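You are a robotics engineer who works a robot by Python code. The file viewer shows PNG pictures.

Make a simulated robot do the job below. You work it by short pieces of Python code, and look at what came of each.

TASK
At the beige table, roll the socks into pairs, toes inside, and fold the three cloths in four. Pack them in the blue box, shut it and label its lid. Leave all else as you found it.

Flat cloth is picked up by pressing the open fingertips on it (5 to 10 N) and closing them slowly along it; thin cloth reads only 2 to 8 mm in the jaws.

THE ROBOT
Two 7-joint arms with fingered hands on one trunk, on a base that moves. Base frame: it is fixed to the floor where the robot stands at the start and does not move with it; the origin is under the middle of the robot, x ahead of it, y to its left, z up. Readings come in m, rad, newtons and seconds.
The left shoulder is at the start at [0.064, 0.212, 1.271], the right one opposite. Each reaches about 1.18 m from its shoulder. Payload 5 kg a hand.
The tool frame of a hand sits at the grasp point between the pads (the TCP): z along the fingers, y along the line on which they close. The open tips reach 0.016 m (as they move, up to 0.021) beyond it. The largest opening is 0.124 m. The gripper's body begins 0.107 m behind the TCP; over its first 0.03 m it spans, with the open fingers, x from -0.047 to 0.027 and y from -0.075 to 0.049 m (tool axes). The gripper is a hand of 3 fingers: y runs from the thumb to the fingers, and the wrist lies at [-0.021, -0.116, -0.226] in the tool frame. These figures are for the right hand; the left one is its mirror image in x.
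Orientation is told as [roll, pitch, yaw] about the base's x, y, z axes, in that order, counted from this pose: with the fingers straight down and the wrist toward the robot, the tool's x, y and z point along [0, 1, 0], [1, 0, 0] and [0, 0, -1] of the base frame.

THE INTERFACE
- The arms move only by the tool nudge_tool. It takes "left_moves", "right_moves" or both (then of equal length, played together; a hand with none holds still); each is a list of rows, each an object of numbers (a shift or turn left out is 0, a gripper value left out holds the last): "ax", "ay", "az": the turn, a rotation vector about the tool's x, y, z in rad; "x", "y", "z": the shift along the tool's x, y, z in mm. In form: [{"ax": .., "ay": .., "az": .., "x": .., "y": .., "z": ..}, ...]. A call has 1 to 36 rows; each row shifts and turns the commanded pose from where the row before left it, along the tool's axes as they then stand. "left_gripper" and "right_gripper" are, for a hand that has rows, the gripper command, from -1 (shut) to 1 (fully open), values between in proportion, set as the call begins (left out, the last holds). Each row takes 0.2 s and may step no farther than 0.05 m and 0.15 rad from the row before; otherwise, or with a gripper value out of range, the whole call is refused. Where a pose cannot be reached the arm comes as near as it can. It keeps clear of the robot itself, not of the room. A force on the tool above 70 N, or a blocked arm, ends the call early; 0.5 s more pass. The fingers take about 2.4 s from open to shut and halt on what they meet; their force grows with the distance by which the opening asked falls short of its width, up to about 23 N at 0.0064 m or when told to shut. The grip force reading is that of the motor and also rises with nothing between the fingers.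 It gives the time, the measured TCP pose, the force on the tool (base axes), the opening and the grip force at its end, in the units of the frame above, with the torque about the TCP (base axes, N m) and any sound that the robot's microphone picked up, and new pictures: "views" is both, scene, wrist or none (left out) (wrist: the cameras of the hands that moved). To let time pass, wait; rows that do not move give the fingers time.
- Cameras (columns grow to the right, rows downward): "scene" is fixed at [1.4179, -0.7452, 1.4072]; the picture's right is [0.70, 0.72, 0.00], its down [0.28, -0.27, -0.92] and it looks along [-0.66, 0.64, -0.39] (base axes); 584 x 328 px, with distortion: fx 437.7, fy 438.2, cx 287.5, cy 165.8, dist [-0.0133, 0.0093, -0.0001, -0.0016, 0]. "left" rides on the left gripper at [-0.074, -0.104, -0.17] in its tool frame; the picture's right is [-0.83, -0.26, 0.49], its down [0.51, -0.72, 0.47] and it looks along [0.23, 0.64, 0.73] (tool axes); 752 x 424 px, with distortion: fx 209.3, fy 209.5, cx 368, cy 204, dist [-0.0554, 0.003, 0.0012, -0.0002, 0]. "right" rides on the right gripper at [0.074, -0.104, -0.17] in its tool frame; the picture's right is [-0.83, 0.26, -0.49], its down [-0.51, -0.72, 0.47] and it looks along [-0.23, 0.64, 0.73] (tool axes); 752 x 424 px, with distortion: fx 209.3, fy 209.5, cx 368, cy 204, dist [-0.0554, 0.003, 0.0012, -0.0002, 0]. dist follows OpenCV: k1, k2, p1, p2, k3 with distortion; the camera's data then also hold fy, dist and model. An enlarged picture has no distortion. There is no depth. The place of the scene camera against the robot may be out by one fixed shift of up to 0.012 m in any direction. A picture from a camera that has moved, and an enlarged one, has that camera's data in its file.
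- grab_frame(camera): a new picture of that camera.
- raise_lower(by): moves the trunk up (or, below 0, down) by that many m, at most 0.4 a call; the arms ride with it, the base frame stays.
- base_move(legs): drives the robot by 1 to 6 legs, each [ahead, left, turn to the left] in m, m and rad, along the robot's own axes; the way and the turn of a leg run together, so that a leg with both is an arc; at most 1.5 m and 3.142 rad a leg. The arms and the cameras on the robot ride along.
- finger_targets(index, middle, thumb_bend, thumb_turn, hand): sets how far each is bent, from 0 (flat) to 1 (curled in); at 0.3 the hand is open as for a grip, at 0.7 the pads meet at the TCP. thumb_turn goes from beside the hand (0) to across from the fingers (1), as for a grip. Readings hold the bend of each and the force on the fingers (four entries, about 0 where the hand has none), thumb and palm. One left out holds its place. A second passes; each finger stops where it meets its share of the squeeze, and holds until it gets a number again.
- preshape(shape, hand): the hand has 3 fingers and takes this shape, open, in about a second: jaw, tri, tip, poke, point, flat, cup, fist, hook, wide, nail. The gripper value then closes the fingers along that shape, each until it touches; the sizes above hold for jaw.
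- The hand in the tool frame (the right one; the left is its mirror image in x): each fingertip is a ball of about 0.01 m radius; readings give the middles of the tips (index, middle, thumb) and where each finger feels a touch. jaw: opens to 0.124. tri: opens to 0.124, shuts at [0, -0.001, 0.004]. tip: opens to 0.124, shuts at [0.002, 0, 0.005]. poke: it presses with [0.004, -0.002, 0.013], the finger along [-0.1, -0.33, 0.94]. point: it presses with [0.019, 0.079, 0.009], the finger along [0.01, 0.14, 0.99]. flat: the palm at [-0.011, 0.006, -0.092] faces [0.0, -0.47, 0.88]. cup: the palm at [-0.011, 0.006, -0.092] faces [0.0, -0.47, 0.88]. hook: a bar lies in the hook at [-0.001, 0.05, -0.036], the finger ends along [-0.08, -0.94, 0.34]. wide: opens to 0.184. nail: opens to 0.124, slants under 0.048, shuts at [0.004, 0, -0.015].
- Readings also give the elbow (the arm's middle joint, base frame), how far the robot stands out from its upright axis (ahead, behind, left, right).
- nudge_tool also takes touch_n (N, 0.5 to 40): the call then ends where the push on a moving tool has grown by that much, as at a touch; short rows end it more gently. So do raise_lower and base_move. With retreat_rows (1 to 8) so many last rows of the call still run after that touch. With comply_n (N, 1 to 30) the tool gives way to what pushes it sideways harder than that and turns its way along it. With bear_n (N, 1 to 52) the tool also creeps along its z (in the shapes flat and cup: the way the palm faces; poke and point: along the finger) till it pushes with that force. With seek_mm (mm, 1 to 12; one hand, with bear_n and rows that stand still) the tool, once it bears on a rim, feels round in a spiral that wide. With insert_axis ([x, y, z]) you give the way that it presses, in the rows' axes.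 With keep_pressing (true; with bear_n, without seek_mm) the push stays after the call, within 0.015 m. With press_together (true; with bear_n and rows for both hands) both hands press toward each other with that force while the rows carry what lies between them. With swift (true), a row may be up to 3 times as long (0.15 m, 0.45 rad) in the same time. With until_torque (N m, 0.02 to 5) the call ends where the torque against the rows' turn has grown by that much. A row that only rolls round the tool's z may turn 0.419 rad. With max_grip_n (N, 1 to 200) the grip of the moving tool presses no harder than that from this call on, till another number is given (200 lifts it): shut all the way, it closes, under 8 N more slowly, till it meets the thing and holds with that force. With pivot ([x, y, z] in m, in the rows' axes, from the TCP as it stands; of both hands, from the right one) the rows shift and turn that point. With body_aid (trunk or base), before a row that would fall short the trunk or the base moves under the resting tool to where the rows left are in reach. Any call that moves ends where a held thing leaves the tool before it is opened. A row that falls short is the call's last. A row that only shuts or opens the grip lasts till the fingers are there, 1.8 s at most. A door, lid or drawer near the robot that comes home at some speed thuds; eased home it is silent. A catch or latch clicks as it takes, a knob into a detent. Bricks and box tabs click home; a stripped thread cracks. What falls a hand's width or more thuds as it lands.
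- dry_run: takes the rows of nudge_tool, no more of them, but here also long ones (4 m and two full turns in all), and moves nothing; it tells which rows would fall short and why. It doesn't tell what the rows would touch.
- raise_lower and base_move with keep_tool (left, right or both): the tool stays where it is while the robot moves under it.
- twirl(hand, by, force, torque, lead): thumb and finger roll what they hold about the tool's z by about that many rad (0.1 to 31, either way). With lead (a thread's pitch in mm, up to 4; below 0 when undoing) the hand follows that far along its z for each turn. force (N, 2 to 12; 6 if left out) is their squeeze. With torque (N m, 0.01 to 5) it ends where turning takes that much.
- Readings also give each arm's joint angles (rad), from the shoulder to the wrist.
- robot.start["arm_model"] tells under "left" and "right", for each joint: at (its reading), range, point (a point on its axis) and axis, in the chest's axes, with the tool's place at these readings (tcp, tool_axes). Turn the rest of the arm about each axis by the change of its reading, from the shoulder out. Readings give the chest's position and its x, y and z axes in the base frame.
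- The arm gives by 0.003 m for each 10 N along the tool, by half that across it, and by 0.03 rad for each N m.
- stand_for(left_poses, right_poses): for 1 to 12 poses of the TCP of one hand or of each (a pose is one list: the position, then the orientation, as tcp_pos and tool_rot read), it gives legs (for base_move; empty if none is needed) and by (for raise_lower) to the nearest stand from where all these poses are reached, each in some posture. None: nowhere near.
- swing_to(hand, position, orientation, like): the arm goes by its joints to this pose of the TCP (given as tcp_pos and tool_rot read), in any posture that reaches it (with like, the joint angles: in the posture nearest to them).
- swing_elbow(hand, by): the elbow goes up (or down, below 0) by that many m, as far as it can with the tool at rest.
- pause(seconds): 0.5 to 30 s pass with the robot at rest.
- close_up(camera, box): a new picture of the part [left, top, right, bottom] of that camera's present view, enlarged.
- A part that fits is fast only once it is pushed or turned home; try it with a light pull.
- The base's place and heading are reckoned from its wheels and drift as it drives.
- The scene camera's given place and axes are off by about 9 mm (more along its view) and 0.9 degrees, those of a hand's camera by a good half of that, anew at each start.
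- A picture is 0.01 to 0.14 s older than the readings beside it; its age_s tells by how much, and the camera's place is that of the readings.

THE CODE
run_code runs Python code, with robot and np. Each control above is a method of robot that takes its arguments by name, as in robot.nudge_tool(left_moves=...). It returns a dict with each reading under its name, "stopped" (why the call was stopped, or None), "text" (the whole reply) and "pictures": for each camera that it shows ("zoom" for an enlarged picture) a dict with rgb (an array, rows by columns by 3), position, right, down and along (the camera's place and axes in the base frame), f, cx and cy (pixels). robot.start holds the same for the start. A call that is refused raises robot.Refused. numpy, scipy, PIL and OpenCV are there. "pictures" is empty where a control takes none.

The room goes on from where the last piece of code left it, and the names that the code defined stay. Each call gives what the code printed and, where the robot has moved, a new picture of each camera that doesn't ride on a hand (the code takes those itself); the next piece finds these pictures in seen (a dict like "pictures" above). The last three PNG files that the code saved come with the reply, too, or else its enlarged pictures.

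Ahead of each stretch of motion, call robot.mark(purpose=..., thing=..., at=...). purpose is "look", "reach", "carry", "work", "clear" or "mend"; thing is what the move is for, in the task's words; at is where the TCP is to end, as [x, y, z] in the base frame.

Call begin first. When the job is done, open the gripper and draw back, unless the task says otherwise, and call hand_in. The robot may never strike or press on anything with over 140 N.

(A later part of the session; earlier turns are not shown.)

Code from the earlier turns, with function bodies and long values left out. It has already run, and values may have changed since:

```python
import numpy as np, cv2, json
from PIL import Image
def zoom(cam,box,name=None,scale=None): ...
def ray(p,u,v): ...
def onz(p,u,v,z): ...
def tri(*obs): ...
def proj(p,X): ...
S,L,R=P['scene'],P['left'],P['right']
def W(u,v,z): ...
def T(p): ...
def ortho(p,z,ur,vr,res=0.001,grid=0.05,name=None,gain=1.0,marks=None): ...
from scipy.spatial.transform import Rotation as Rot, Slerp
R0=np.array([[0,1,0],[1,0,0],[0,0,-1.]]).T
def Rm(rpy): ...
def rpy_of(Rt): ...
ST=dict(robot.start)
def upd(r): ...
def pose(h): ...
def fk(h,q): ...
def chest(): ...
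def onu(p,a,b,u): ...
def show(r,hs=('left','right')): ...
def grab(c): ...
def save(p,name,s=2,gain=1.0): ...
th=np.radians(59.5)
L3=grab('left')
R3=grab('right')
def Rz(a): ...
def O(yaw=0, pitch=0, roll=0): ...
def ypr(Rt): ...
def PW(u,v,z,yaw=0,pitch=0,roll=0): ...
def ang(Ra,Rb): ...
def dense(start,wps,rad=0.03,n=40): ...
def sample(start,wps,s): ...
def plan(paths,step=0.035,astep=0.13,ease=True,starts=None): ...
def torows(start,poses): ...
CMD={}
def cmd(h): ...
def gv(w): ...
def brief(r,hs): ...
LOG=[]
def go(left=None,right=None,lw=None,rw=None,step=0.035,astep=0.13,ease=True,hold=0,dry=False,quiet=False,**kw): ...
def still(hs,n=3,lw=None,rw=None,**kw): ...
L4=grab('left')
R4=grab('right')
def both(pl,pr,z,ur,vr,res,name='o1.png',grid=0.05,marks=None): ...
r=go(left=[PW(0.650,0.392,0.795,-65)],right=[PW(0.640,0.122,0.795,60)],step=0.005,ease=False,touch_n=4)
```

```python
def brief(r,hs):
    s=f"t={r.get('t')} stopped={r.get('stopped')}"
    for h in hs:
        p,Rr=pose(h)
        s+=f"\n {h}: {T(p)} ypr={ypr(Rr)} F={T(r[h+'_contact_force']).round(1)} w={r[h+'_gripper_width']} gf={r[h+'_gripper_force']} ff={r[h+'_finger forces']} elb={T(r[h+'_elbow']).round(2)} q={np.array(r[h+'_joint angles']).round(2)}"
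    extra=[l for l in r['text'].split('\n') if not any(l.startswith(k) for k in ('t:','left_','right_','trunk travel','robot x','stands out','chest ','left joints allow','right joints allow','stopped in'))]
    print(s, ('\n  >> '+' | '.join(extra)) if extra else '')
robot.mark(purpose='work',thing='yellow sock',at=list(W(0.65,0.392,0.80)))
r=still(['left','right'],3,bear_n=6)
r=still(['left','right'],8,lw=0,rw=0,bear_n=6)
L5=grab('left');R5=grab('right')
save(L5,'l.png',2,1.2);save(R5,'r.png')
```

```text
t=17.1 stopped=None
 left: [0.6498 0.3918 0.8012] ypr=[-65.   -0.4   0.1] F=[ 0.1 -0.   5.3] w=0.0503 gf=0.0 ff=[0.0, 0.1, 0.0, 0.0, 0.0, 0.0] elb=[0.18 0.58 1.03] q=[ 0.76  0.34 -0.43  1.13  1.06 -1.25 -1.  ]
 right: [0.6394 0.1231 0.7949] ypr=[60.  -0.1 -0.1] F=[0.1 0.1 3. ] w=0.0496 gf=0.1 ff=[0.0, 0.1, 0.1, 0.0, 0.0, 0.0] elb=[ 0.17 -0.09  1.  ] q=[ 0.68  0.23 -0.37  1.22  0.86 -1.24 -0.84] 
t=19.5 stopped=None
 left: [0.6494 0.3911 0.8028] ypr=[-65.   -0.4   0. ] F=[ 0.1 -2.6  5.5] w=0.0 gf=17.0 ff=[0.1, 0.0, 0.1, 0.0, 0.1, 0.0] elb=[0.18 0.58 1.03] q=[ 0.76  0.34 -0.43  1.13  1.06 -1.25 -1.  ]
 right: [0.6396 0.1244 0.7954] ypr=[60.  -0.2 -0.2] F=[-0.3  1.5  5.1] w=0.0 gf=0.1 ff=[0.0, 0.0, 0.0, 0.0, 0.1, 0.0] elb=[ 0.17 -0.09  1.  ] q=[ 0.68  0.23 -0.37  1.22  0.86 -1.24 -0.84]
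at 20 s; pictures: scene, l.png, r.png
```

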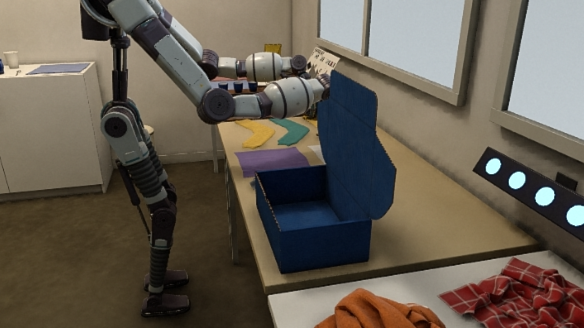

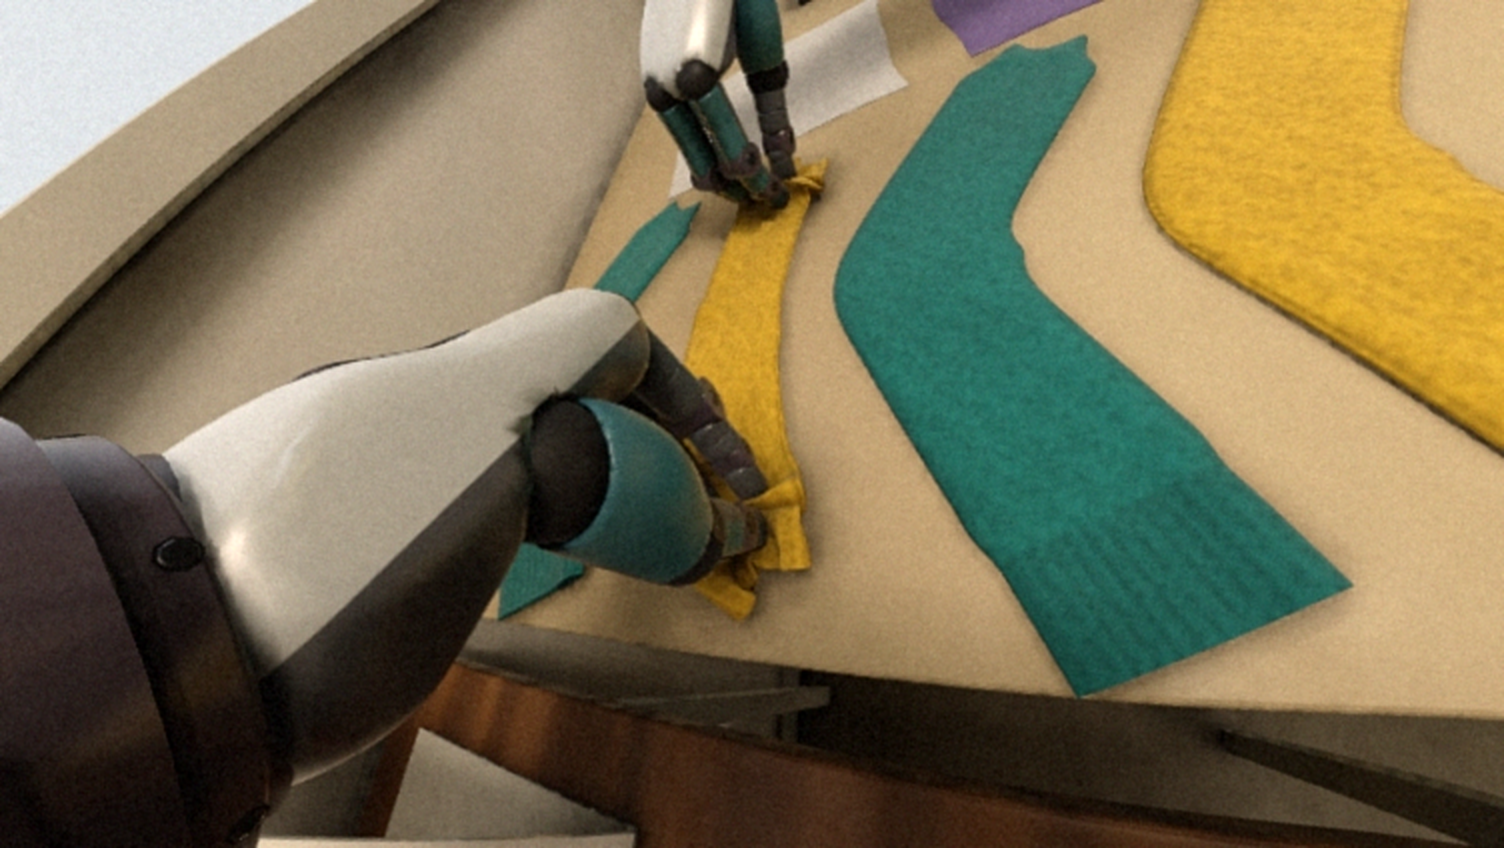

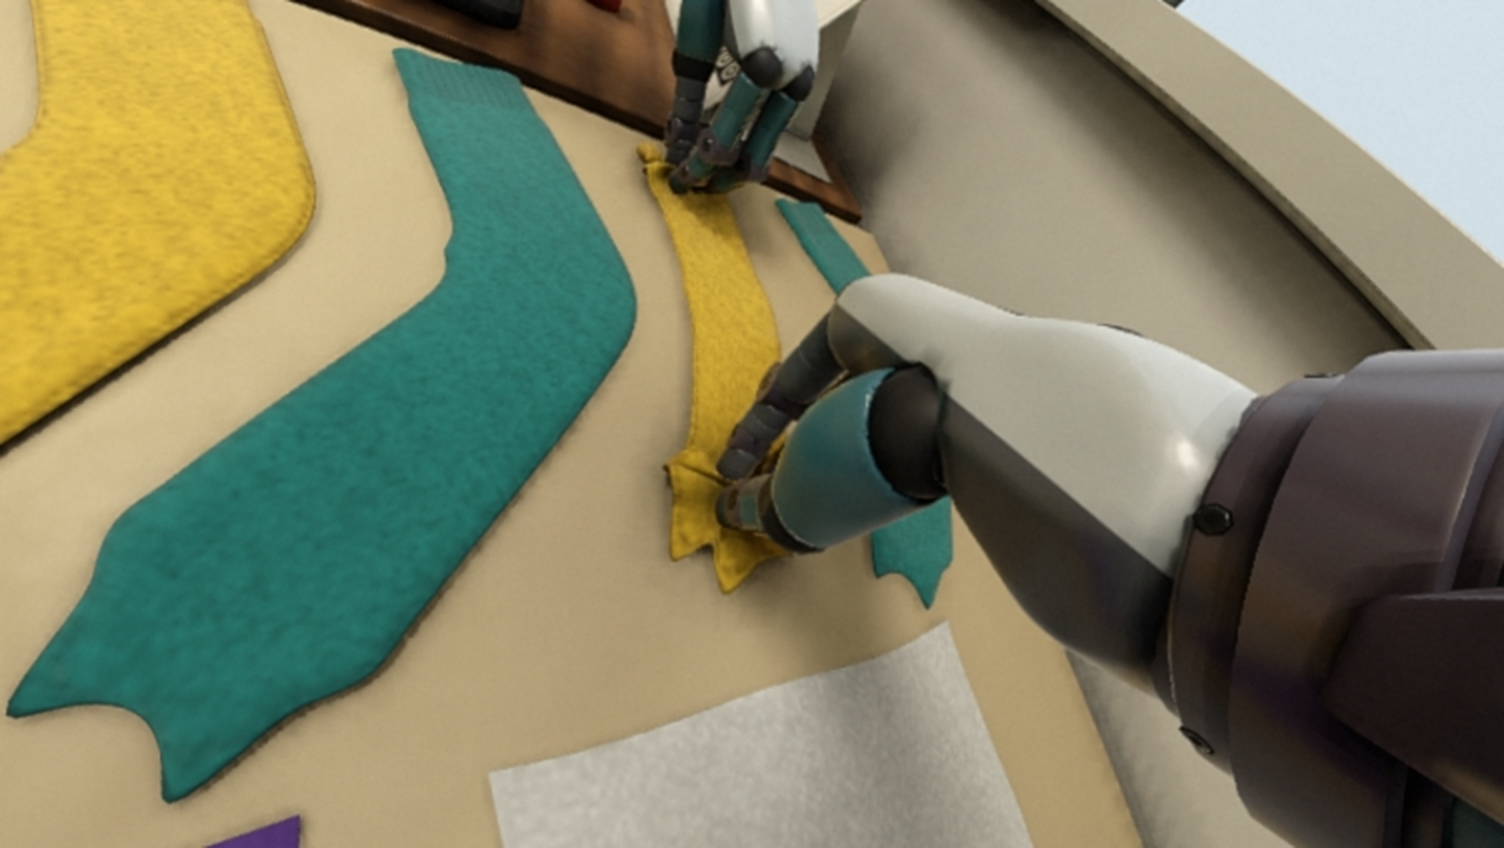

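```python
for h in ['left','right']: print(ST[h+'_bend'],ST[h+'_fingertips'])
z=zoom('right',[310,200,410,305],'z1.png',1.3)
z=zoom('left',[330,220,430,320],'z2.png',1.3)
z=zoom('left',[330,50,440,130],'z3.png',1.3)
```

```text
[0.67, 0.7, 0.7, 1.0] [[-0.009, 0.0132, 0.0053], [0.0157, 0.0065, 0.0065], [0.0003, -0.0088, 0.0048]]
[0.66, 0.71, 0.7, 1.0] [[0.0083, 0.0136, 0.006], [-0.0153, 0.0059, 0.0058], [-0.0002, -0.0107, 0.0048]]
at 20 s; pictures: z1.png, z2.png, z3.png
```

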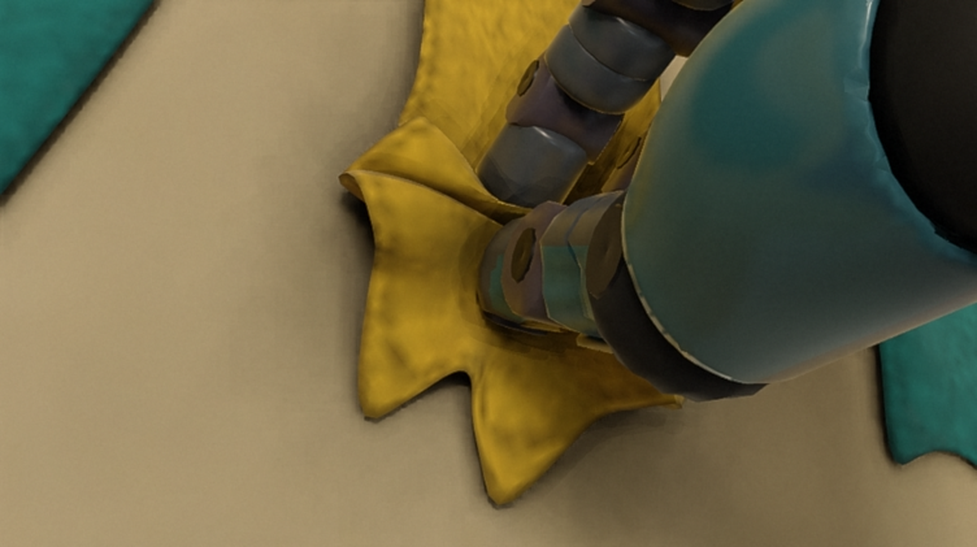

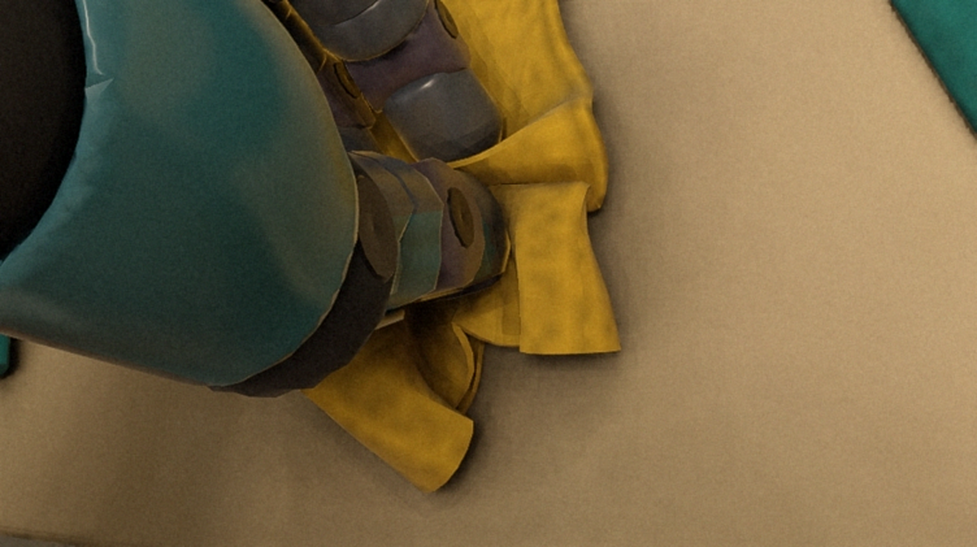

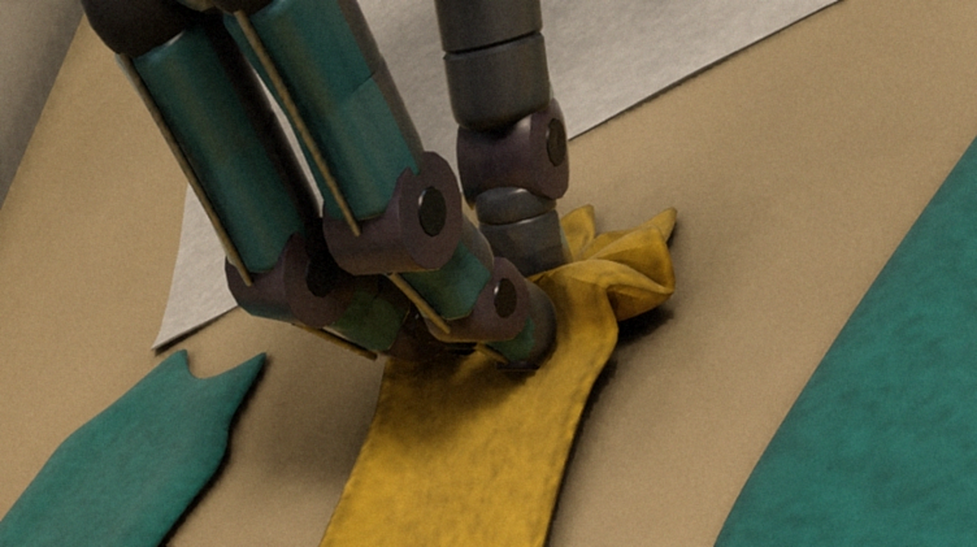

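```python
robot.mark(purpose='carry',thing='yellow sock',at=list(W(0.356,0.37,0.81)))
r=go(left=[PW(0.655,0.380,0.83,-65),PW(0.64,0.372,0.90,-65),PW(0.58,0.372,0.925,-65),PW(0.45,0.372,0.91,-65)],
     right=[PW(0.646,0.134,0.825,60),PW(0.632,0.142,0.895,60),PW(0.572,0.142,0.92,60),PW(0.442,0.142,0.905,60)],step=[0.012,0.025,0.03,0.03])
L5=grab('left');R5=grab('right')
save(L5,'l.png',2,1.2);save(R5,'r.png')
z=zoom('scene',[215,80,335,165],'z3.png',2)
```

```text
t=23.6 stopped=None
 left: [0.4505 0.3731 0.907 ] ypr=[-64.9   0.1   0. ] F=[ 0.1  0.2 -0.3] w=0.0 gf=23.3 ff=[0.0, 0.0, 0.0, 0.0, 0.0, 0.1] elb=[0.04 0.67 0.99] q=[ 0.43  0.55 -0.36  1.92  1.03 -1.42 -0.58]
 right: [0.4433 0.1406 0.903 ] ypr=[60.  -0.1  0.1] F=[-0.   0.7 -0.1] w=0.0 gf=23.2 ff=[0.0, 0.0, 0.0, 0.0, 0.1, 0.0] elb=[ 0.04 -0.15  0.95] q=[ 0.38  0.37 -0.34  1.96  0.8  -1.48 -0.48] 
  err left [ 0.5  1.1 -3. ] 0.2
  err right [ 1.3 -1.4 -2. ] 0.1
at 24 s; pictures: scene, l.png, r.png, z3.png
```

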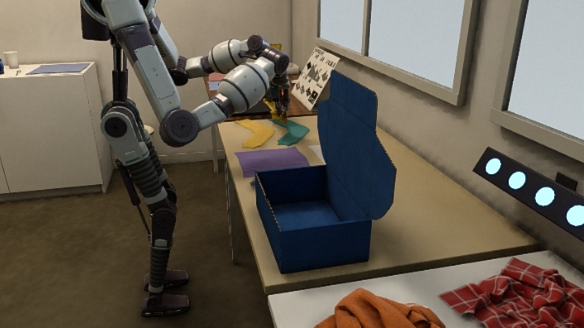

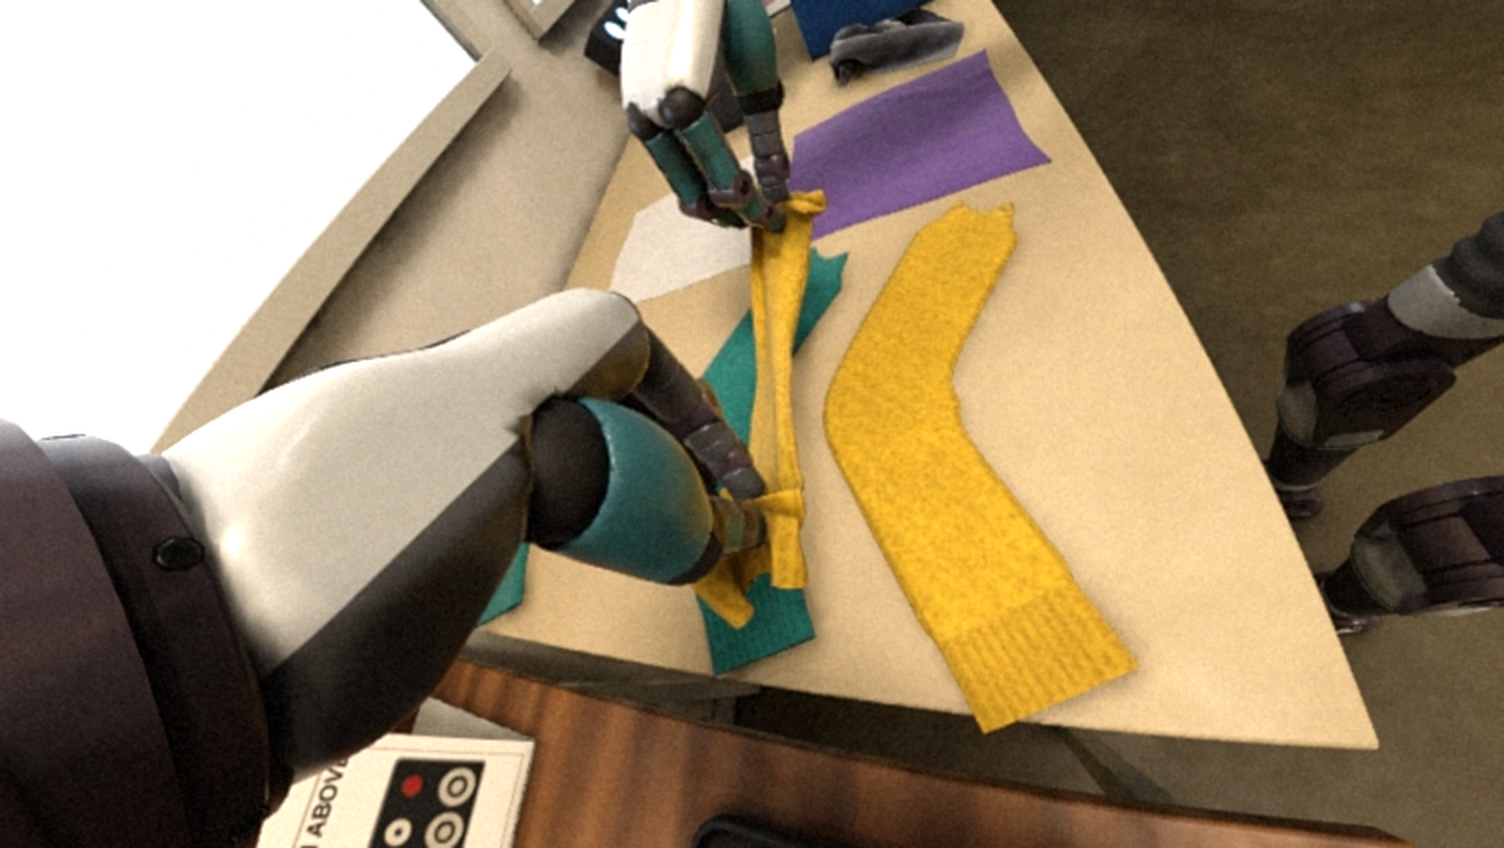

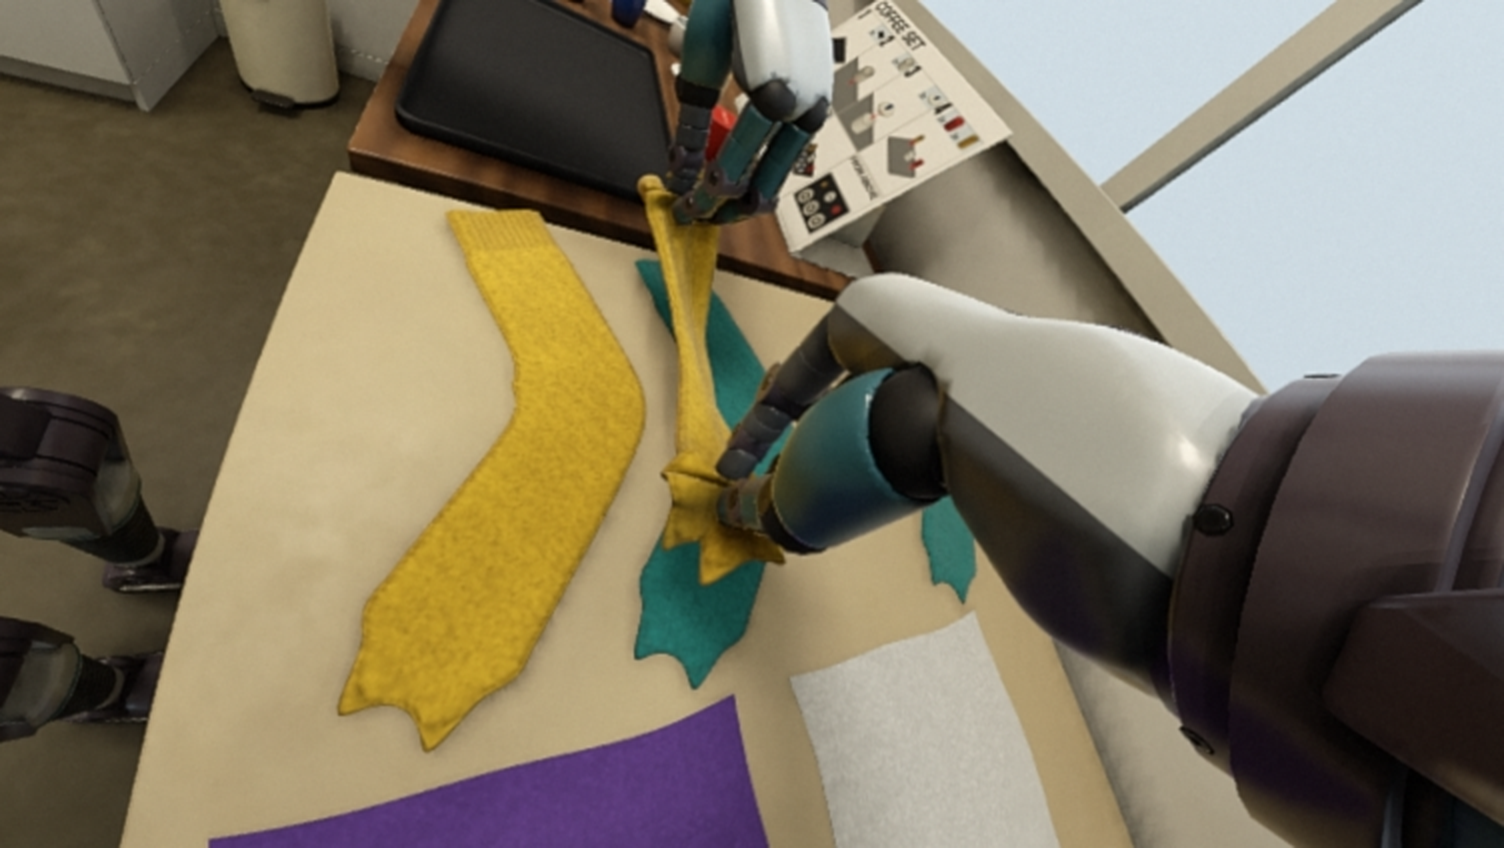

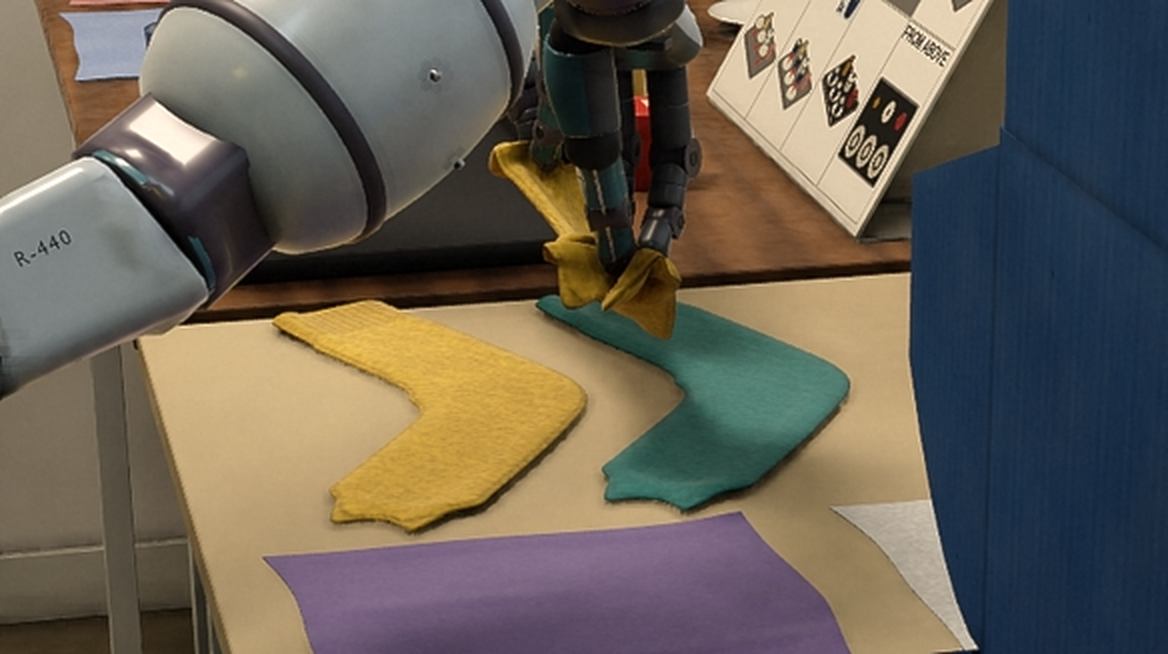

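```python
r=go(left=[PW(0.445,0.370,0.865,-65),PW(0.42,0.369,0.845,-65),PW(0.385,0.369,0.828,-65),PW(0.355,0.369,0.812,-65)],
     right=[PW(0.437,0.143,0.859,60),PW(0.412,0.144,0.839,60),PW(0.377,0.144,0.822,60),PW(0.347,0.144,0.806,60)],step=0.016)
L5=grab('left');R5=grab('right')
save(L5,'l.png',2,1.2);save(R5,'r.png')
z=zoom('scene',[215,95,315,165],'z3.png',2)
```

```text
t=27.4 stopped=None
 left: [0.3548 0.3688 0.8121] ypr=[-64.9   0.3  -0.1] F=[0.1 0.1 0.1] w=0.0 gf=22.7 ff=[0.0, 0.0, 0.1, 0.0, 0.0, 0.0] elb=[-0.06  0.69  0.98] q=[ 0.17  0.59 -0.36  2.    0.95 -1.25 -0.62]
 right: [0.3464 0.1429 0.8062] ypr=[59.9  0.4 -0. ] F=[0.2 0.  0.1] w=0.0 gf=23.4 ff=[0.1, 0.0, 0.1, 0.1, 0.0, 0.0] elb=[-0.07 -0.17  0.93] q=[ 0.12  0.41 -0.36  2.04  0.71 -1.31 -0.52] 
  err left [-0.2 -0.2  0.1] 0.3
  err right [-0.6 -1.1  0.2] 0.4
at 27 s; pictures: scene, l.png, r.png, z3.png
```

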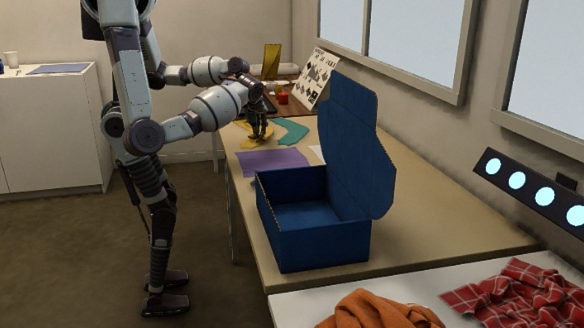

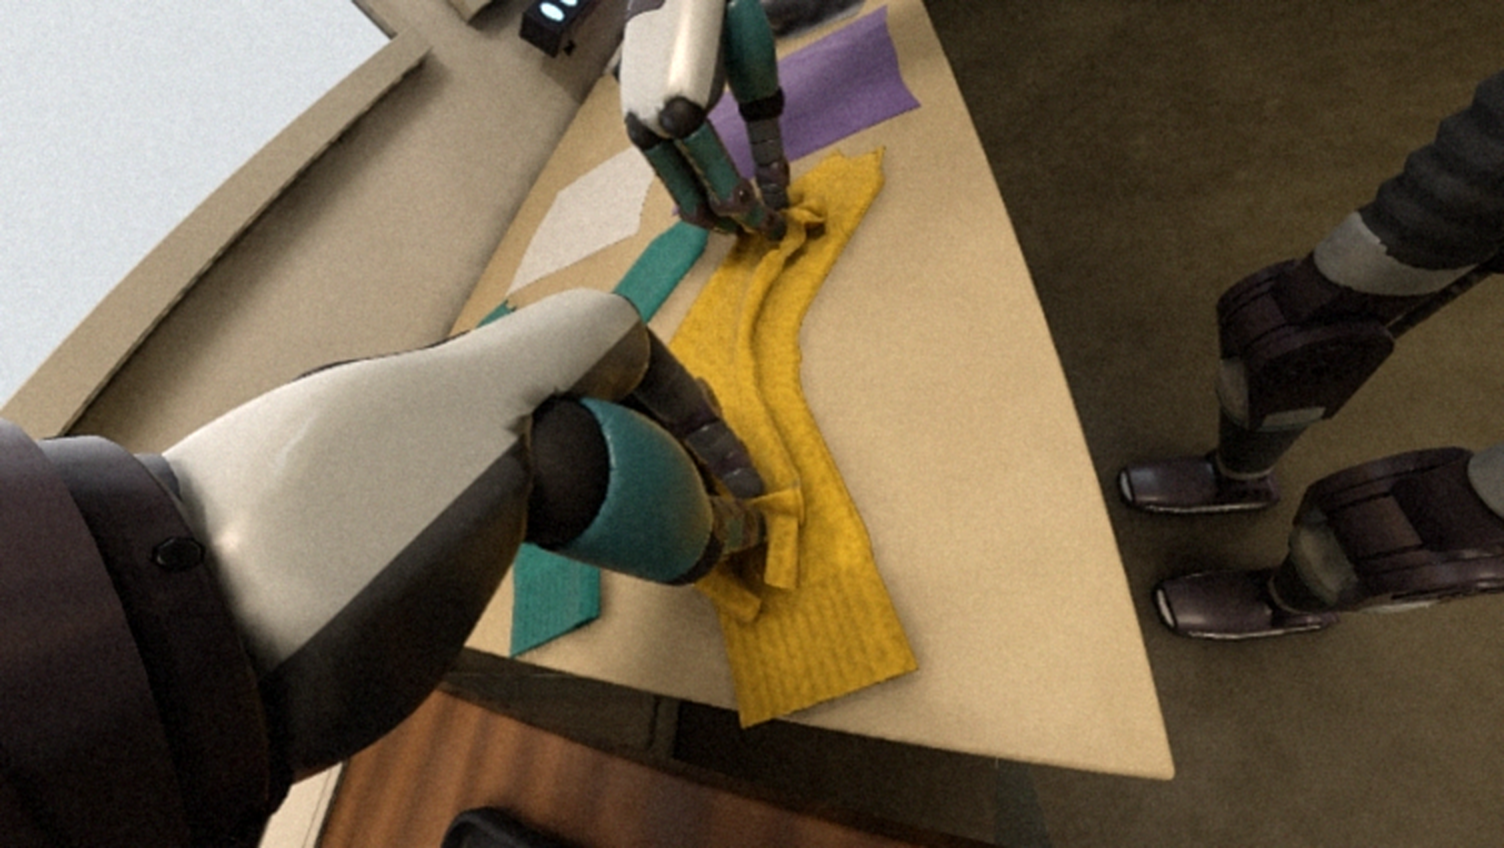

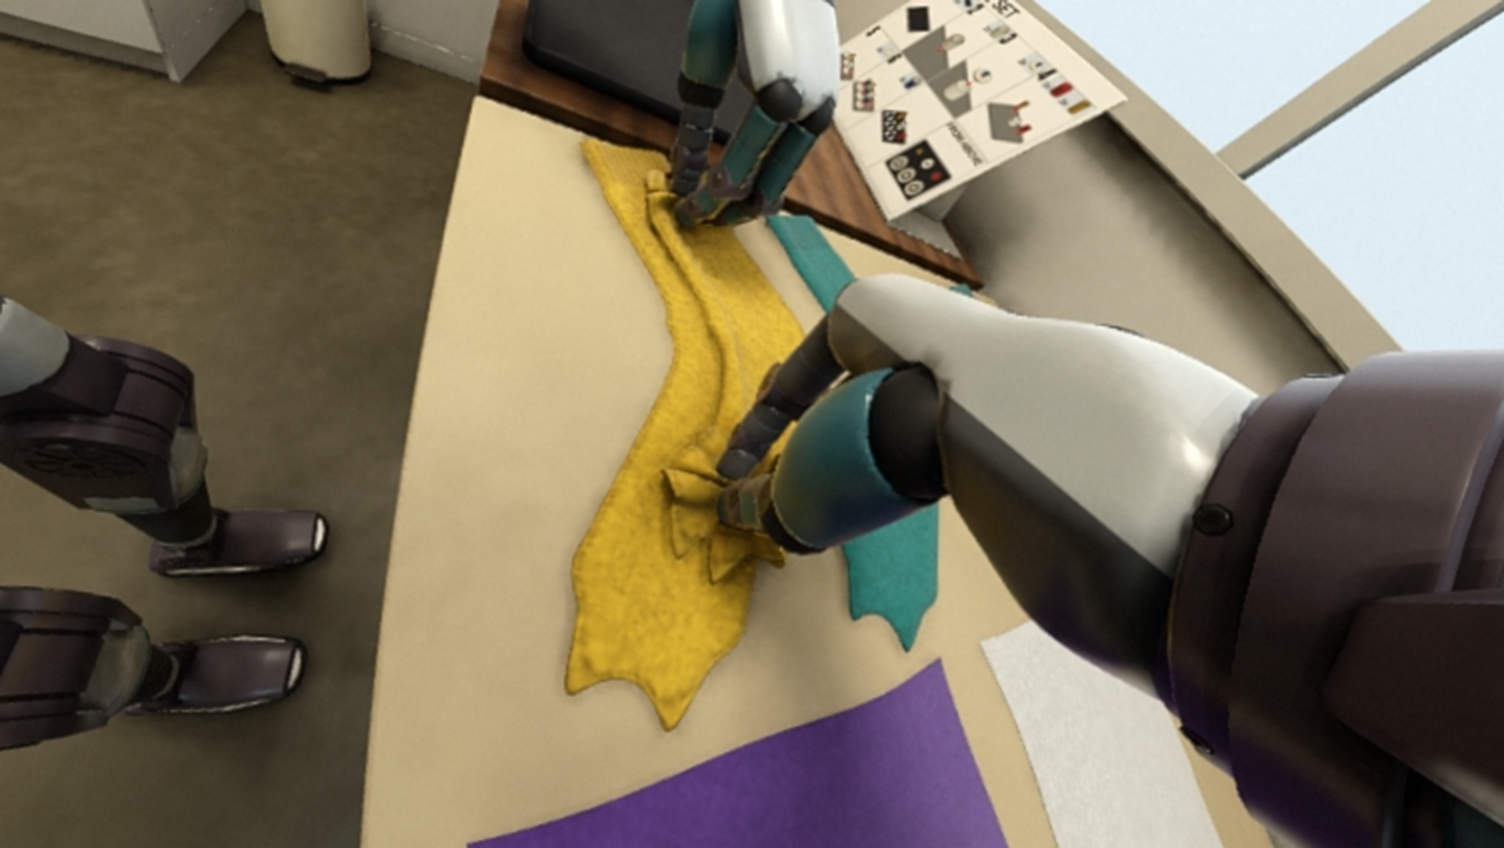

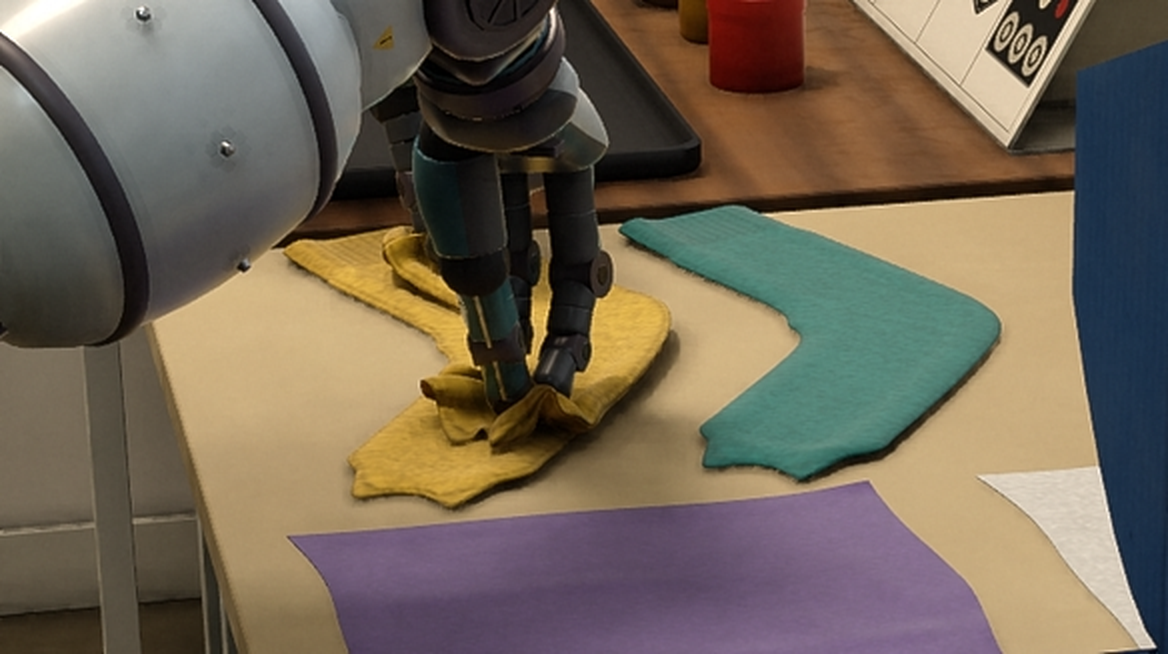

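```python
r=go(left=[PW(0.346,0.373,0.807,-65)],right=[PW(0.338,0.139,0.801,60)],step=0.008,ease=False)
robot.mark(purpose='clear',thing='yellow sock',at=list(W(0.335,0.397,0.85)))
r=go(left=[PW(0.335,0.397,0.806,-65),PW(0.333,0.40,0.85,-65)],right=[PW(0.325,0.116,0.800,60),PW(0.32,0.108,0.85,60)],step=[0.005,0.02],ease=False,lw=0.052,rw=0.052)
L5=grab('left');R5=grab('right')
save(L5,'l.png',2,1.2);save(R5,'r.png')
z=zoom('scene',[215,95,315,165],'z3.png',2)
```

```text
t=28.3 stopped=None
 left: [0.3462 0.3738 0.8072] ypr=[-65.4  -0.1   0.3] F=[ 0.1 -0.2 -0.1] w=0.0 gf=22.4 ff=[0.0, 0.0, 0.0, 0.1, 0.1, 0.0] elb=[-0.07  0.69  0.98] q=[ 0.14  0.6  -0.35  2.01  0.95 -1.24 -0.65]
 right: [0.3381 0.1392 0.8013] ypr=[59.9 -0.1  0.1] F=[0.2 0.3 0.3] w=0.0 gf=22.9 ff=[0.0, 0.0, 0.0, 0.0, 0.0, 0.1] elb=[-0.09 -0.17  0.93] q=[ 0.1   0.41 -0.35  2.05  0.72 -1.3  -0.53] 
  err left [0.2 0.8 0.2] 0.5
  err right [0.1 0.2 0.3] 0.2
t=30.6 stopped=None
 left: [0.3324 0.3987 0.8489] ypr=[-64.9  -0.2  -0.3] F=[-0.1 -0.2 -0.2] w=0.0511 gf=0.0 ff=[0.1, 0.0, 0.0, 0.1, 0.1, 0.0] elb=[-0.08  0.72  0.99] q=[ 0.12  0.66 -0.29  2.1   1.02 -1.27 -0.6 ]
 right: [0.319  0.1082 0.8499] ypr=[60.4 -0.2  0.1] F=[ 0.1  0.1 -0.6] w=0.0514 gf=0.1 ff=[0.0, 0.0, 0.0, 0.0, 0.1, 0.0] elb=[-0.09 -0.2   0.95] q=[ 0.07  0.48 -0.28  2.17  0.79 -1.37 -0.5 ] 
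  err left [-0.6 -1.3 -1.1] 0.4
  err right [-1.   0.2 -0.1] 0.4
at 31 s; pictures: scene, l.png, r.png, z3.png
```

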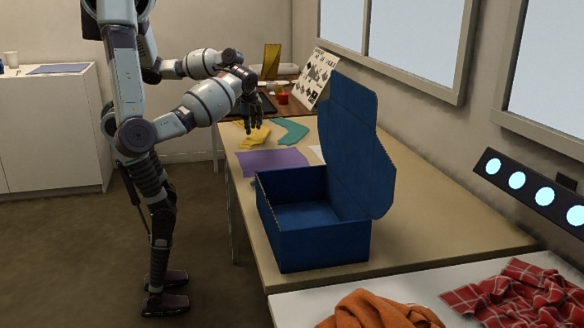

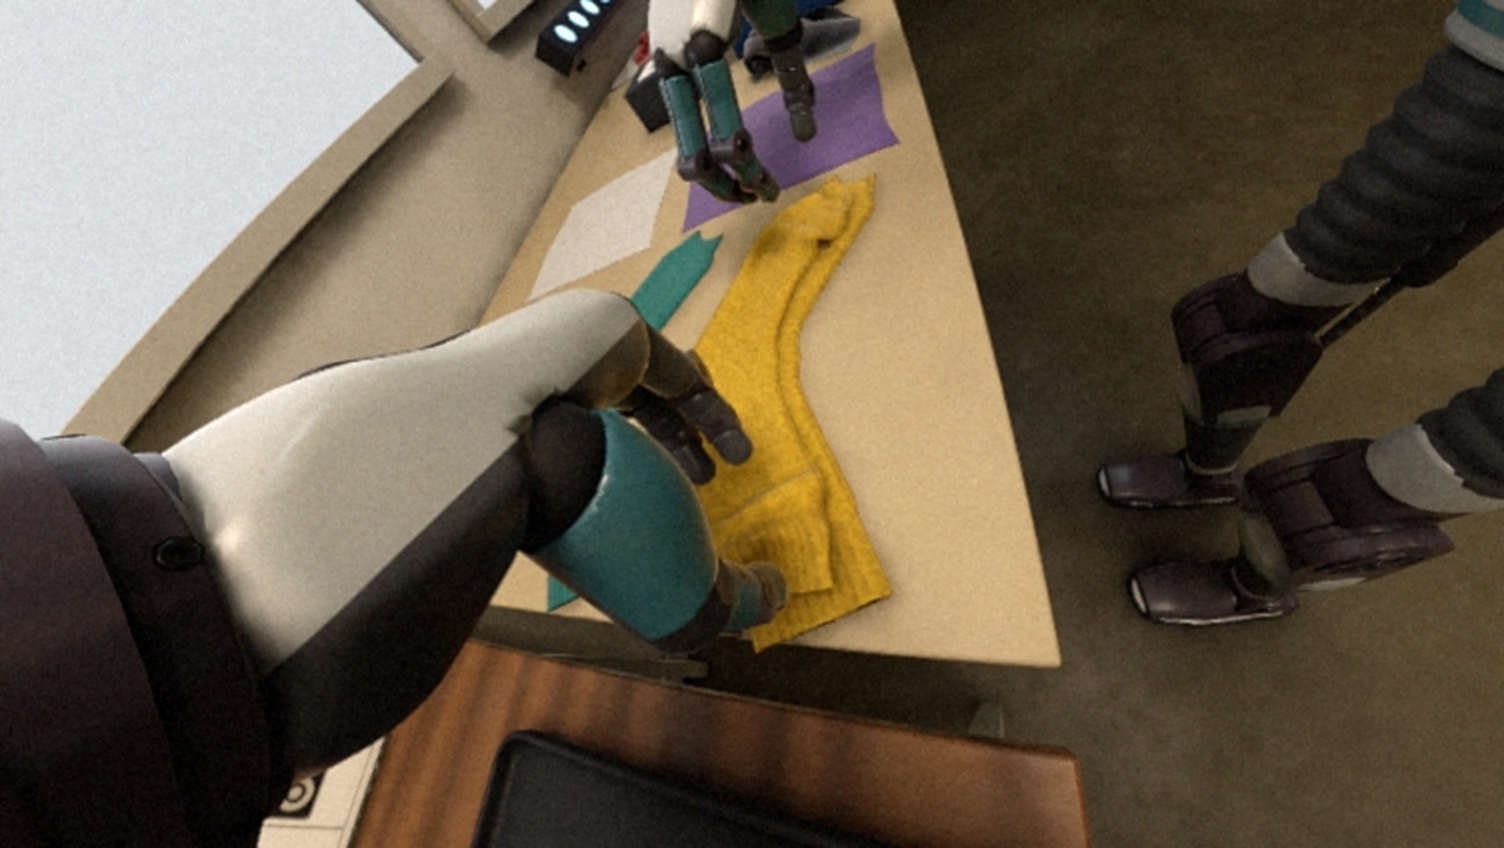

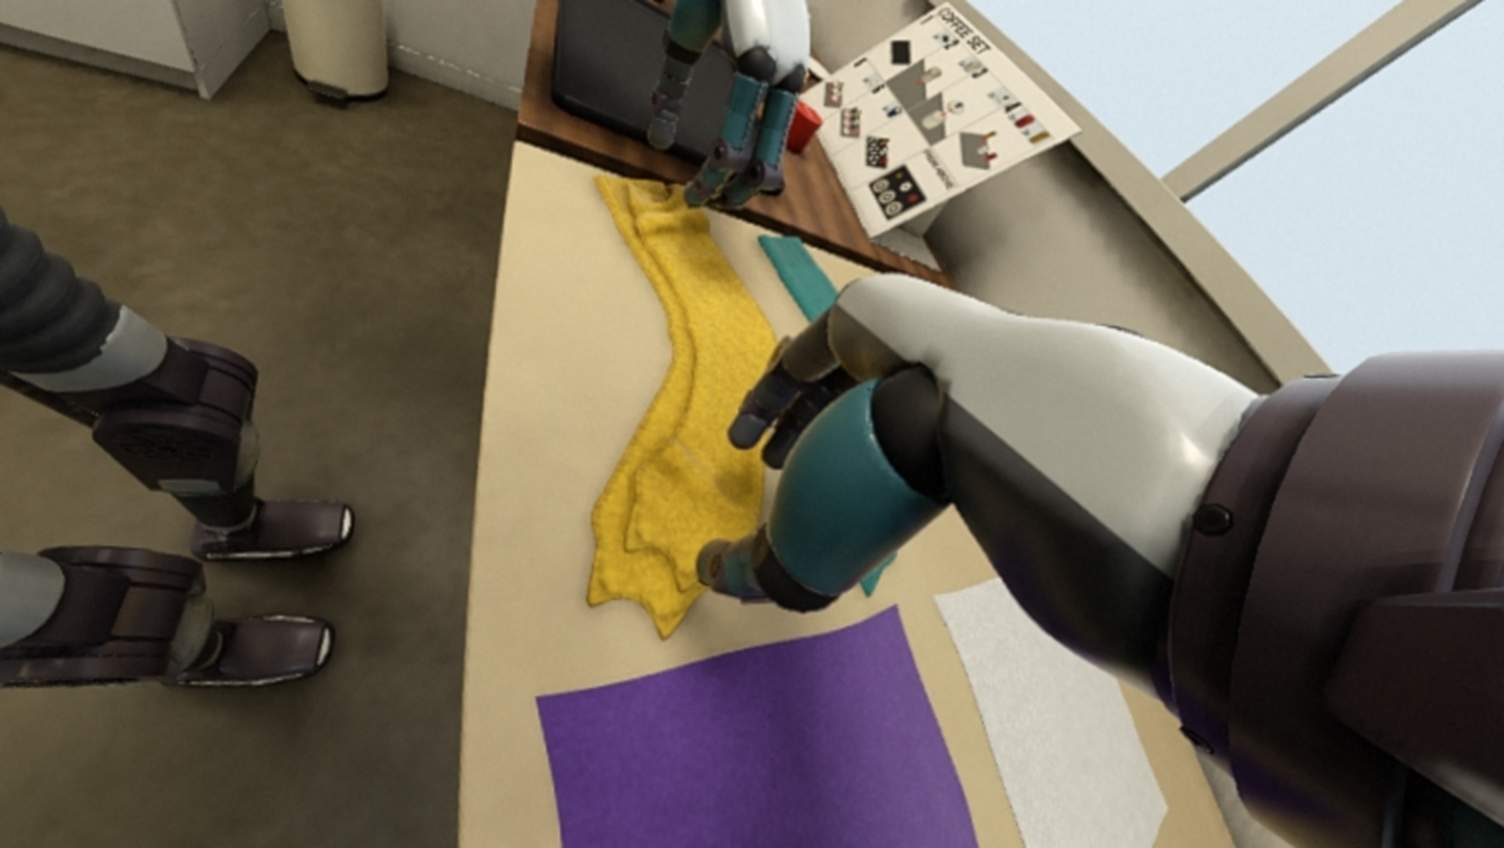

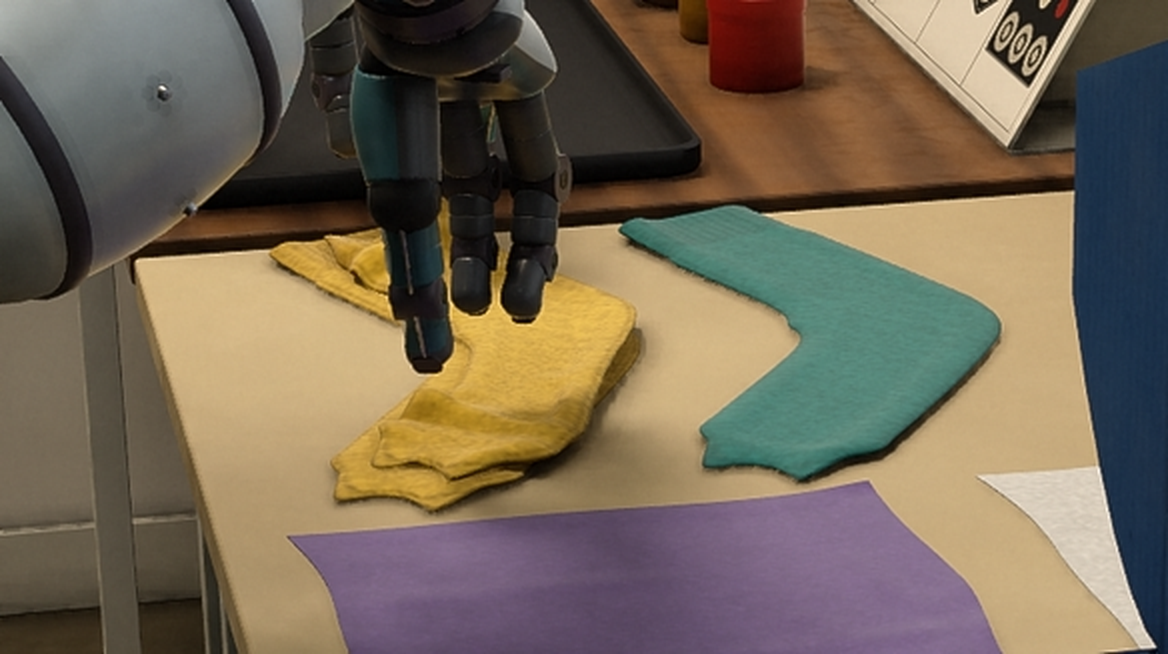

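```python
both(L5,R5,0.792,(0.2,0.55),(-0.02,0.5),0.0007)
for p in (-60,-45): 
    print('right',p); go(right=[PW(0.315,0.09,0.81,60,p)],dry=True)
print('right fwd'); go(right=[PW(0.315,0.09,0.81,60,-45),PW(0.33,0.12,0.84,60,0),PW(0.36,0.17,0.815,60,70)],dry=True);
print('left'); go(left=[PW(0.315,0.09,0.81,-120,40),PW(0.33,0.12,0.84,-120,0),PW(0.36,0.17,0.815,-120,-60)],right=[PW(0.4,-0.1,0.95,30),PW(0.4,-0.2,0.95,30),PW(0.4,-0.2,0.95,30)],dry=True);
```

```text
right -60
10 rows: every row is in reach
right fingertips at the last pose, as now bent (base frame): [[0.065, 0.333, 0.838], [0.085, 0.344, 0.839], [0.09, 0.304, 0.776]]
right -45
8 rows: every row is in reach
right fingertips at the last pose, as now bent (base frame): [[0.062, 0.338, 0.832], [0.082, 0.35, 0.832], [0.094, 0.297, 0.781]]
right fwd
23 rows: every row is in reach
right fingertips at the last pose, as now bent (base frame): [[0.027, 0.4, 0.781], [0.046, 0.411, 0.78], [0.045, 0.383, 0.849]]
left
24 rows: every row is in reach
left fingertips at the last pose, as now bent (base frame): [[0.04, 0.374, 0.844], [0.061, 0.386, 0.844], [0.028, 0.41, 0.781]]
right fingertips at the last pose, as now bent (base frame): [[0.368, 0.278, 0.946], [0.391, 0.279, 0.946], [0.375, 0.206, 0.948]]
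at 31 s; pictures: scene, o1.png
```

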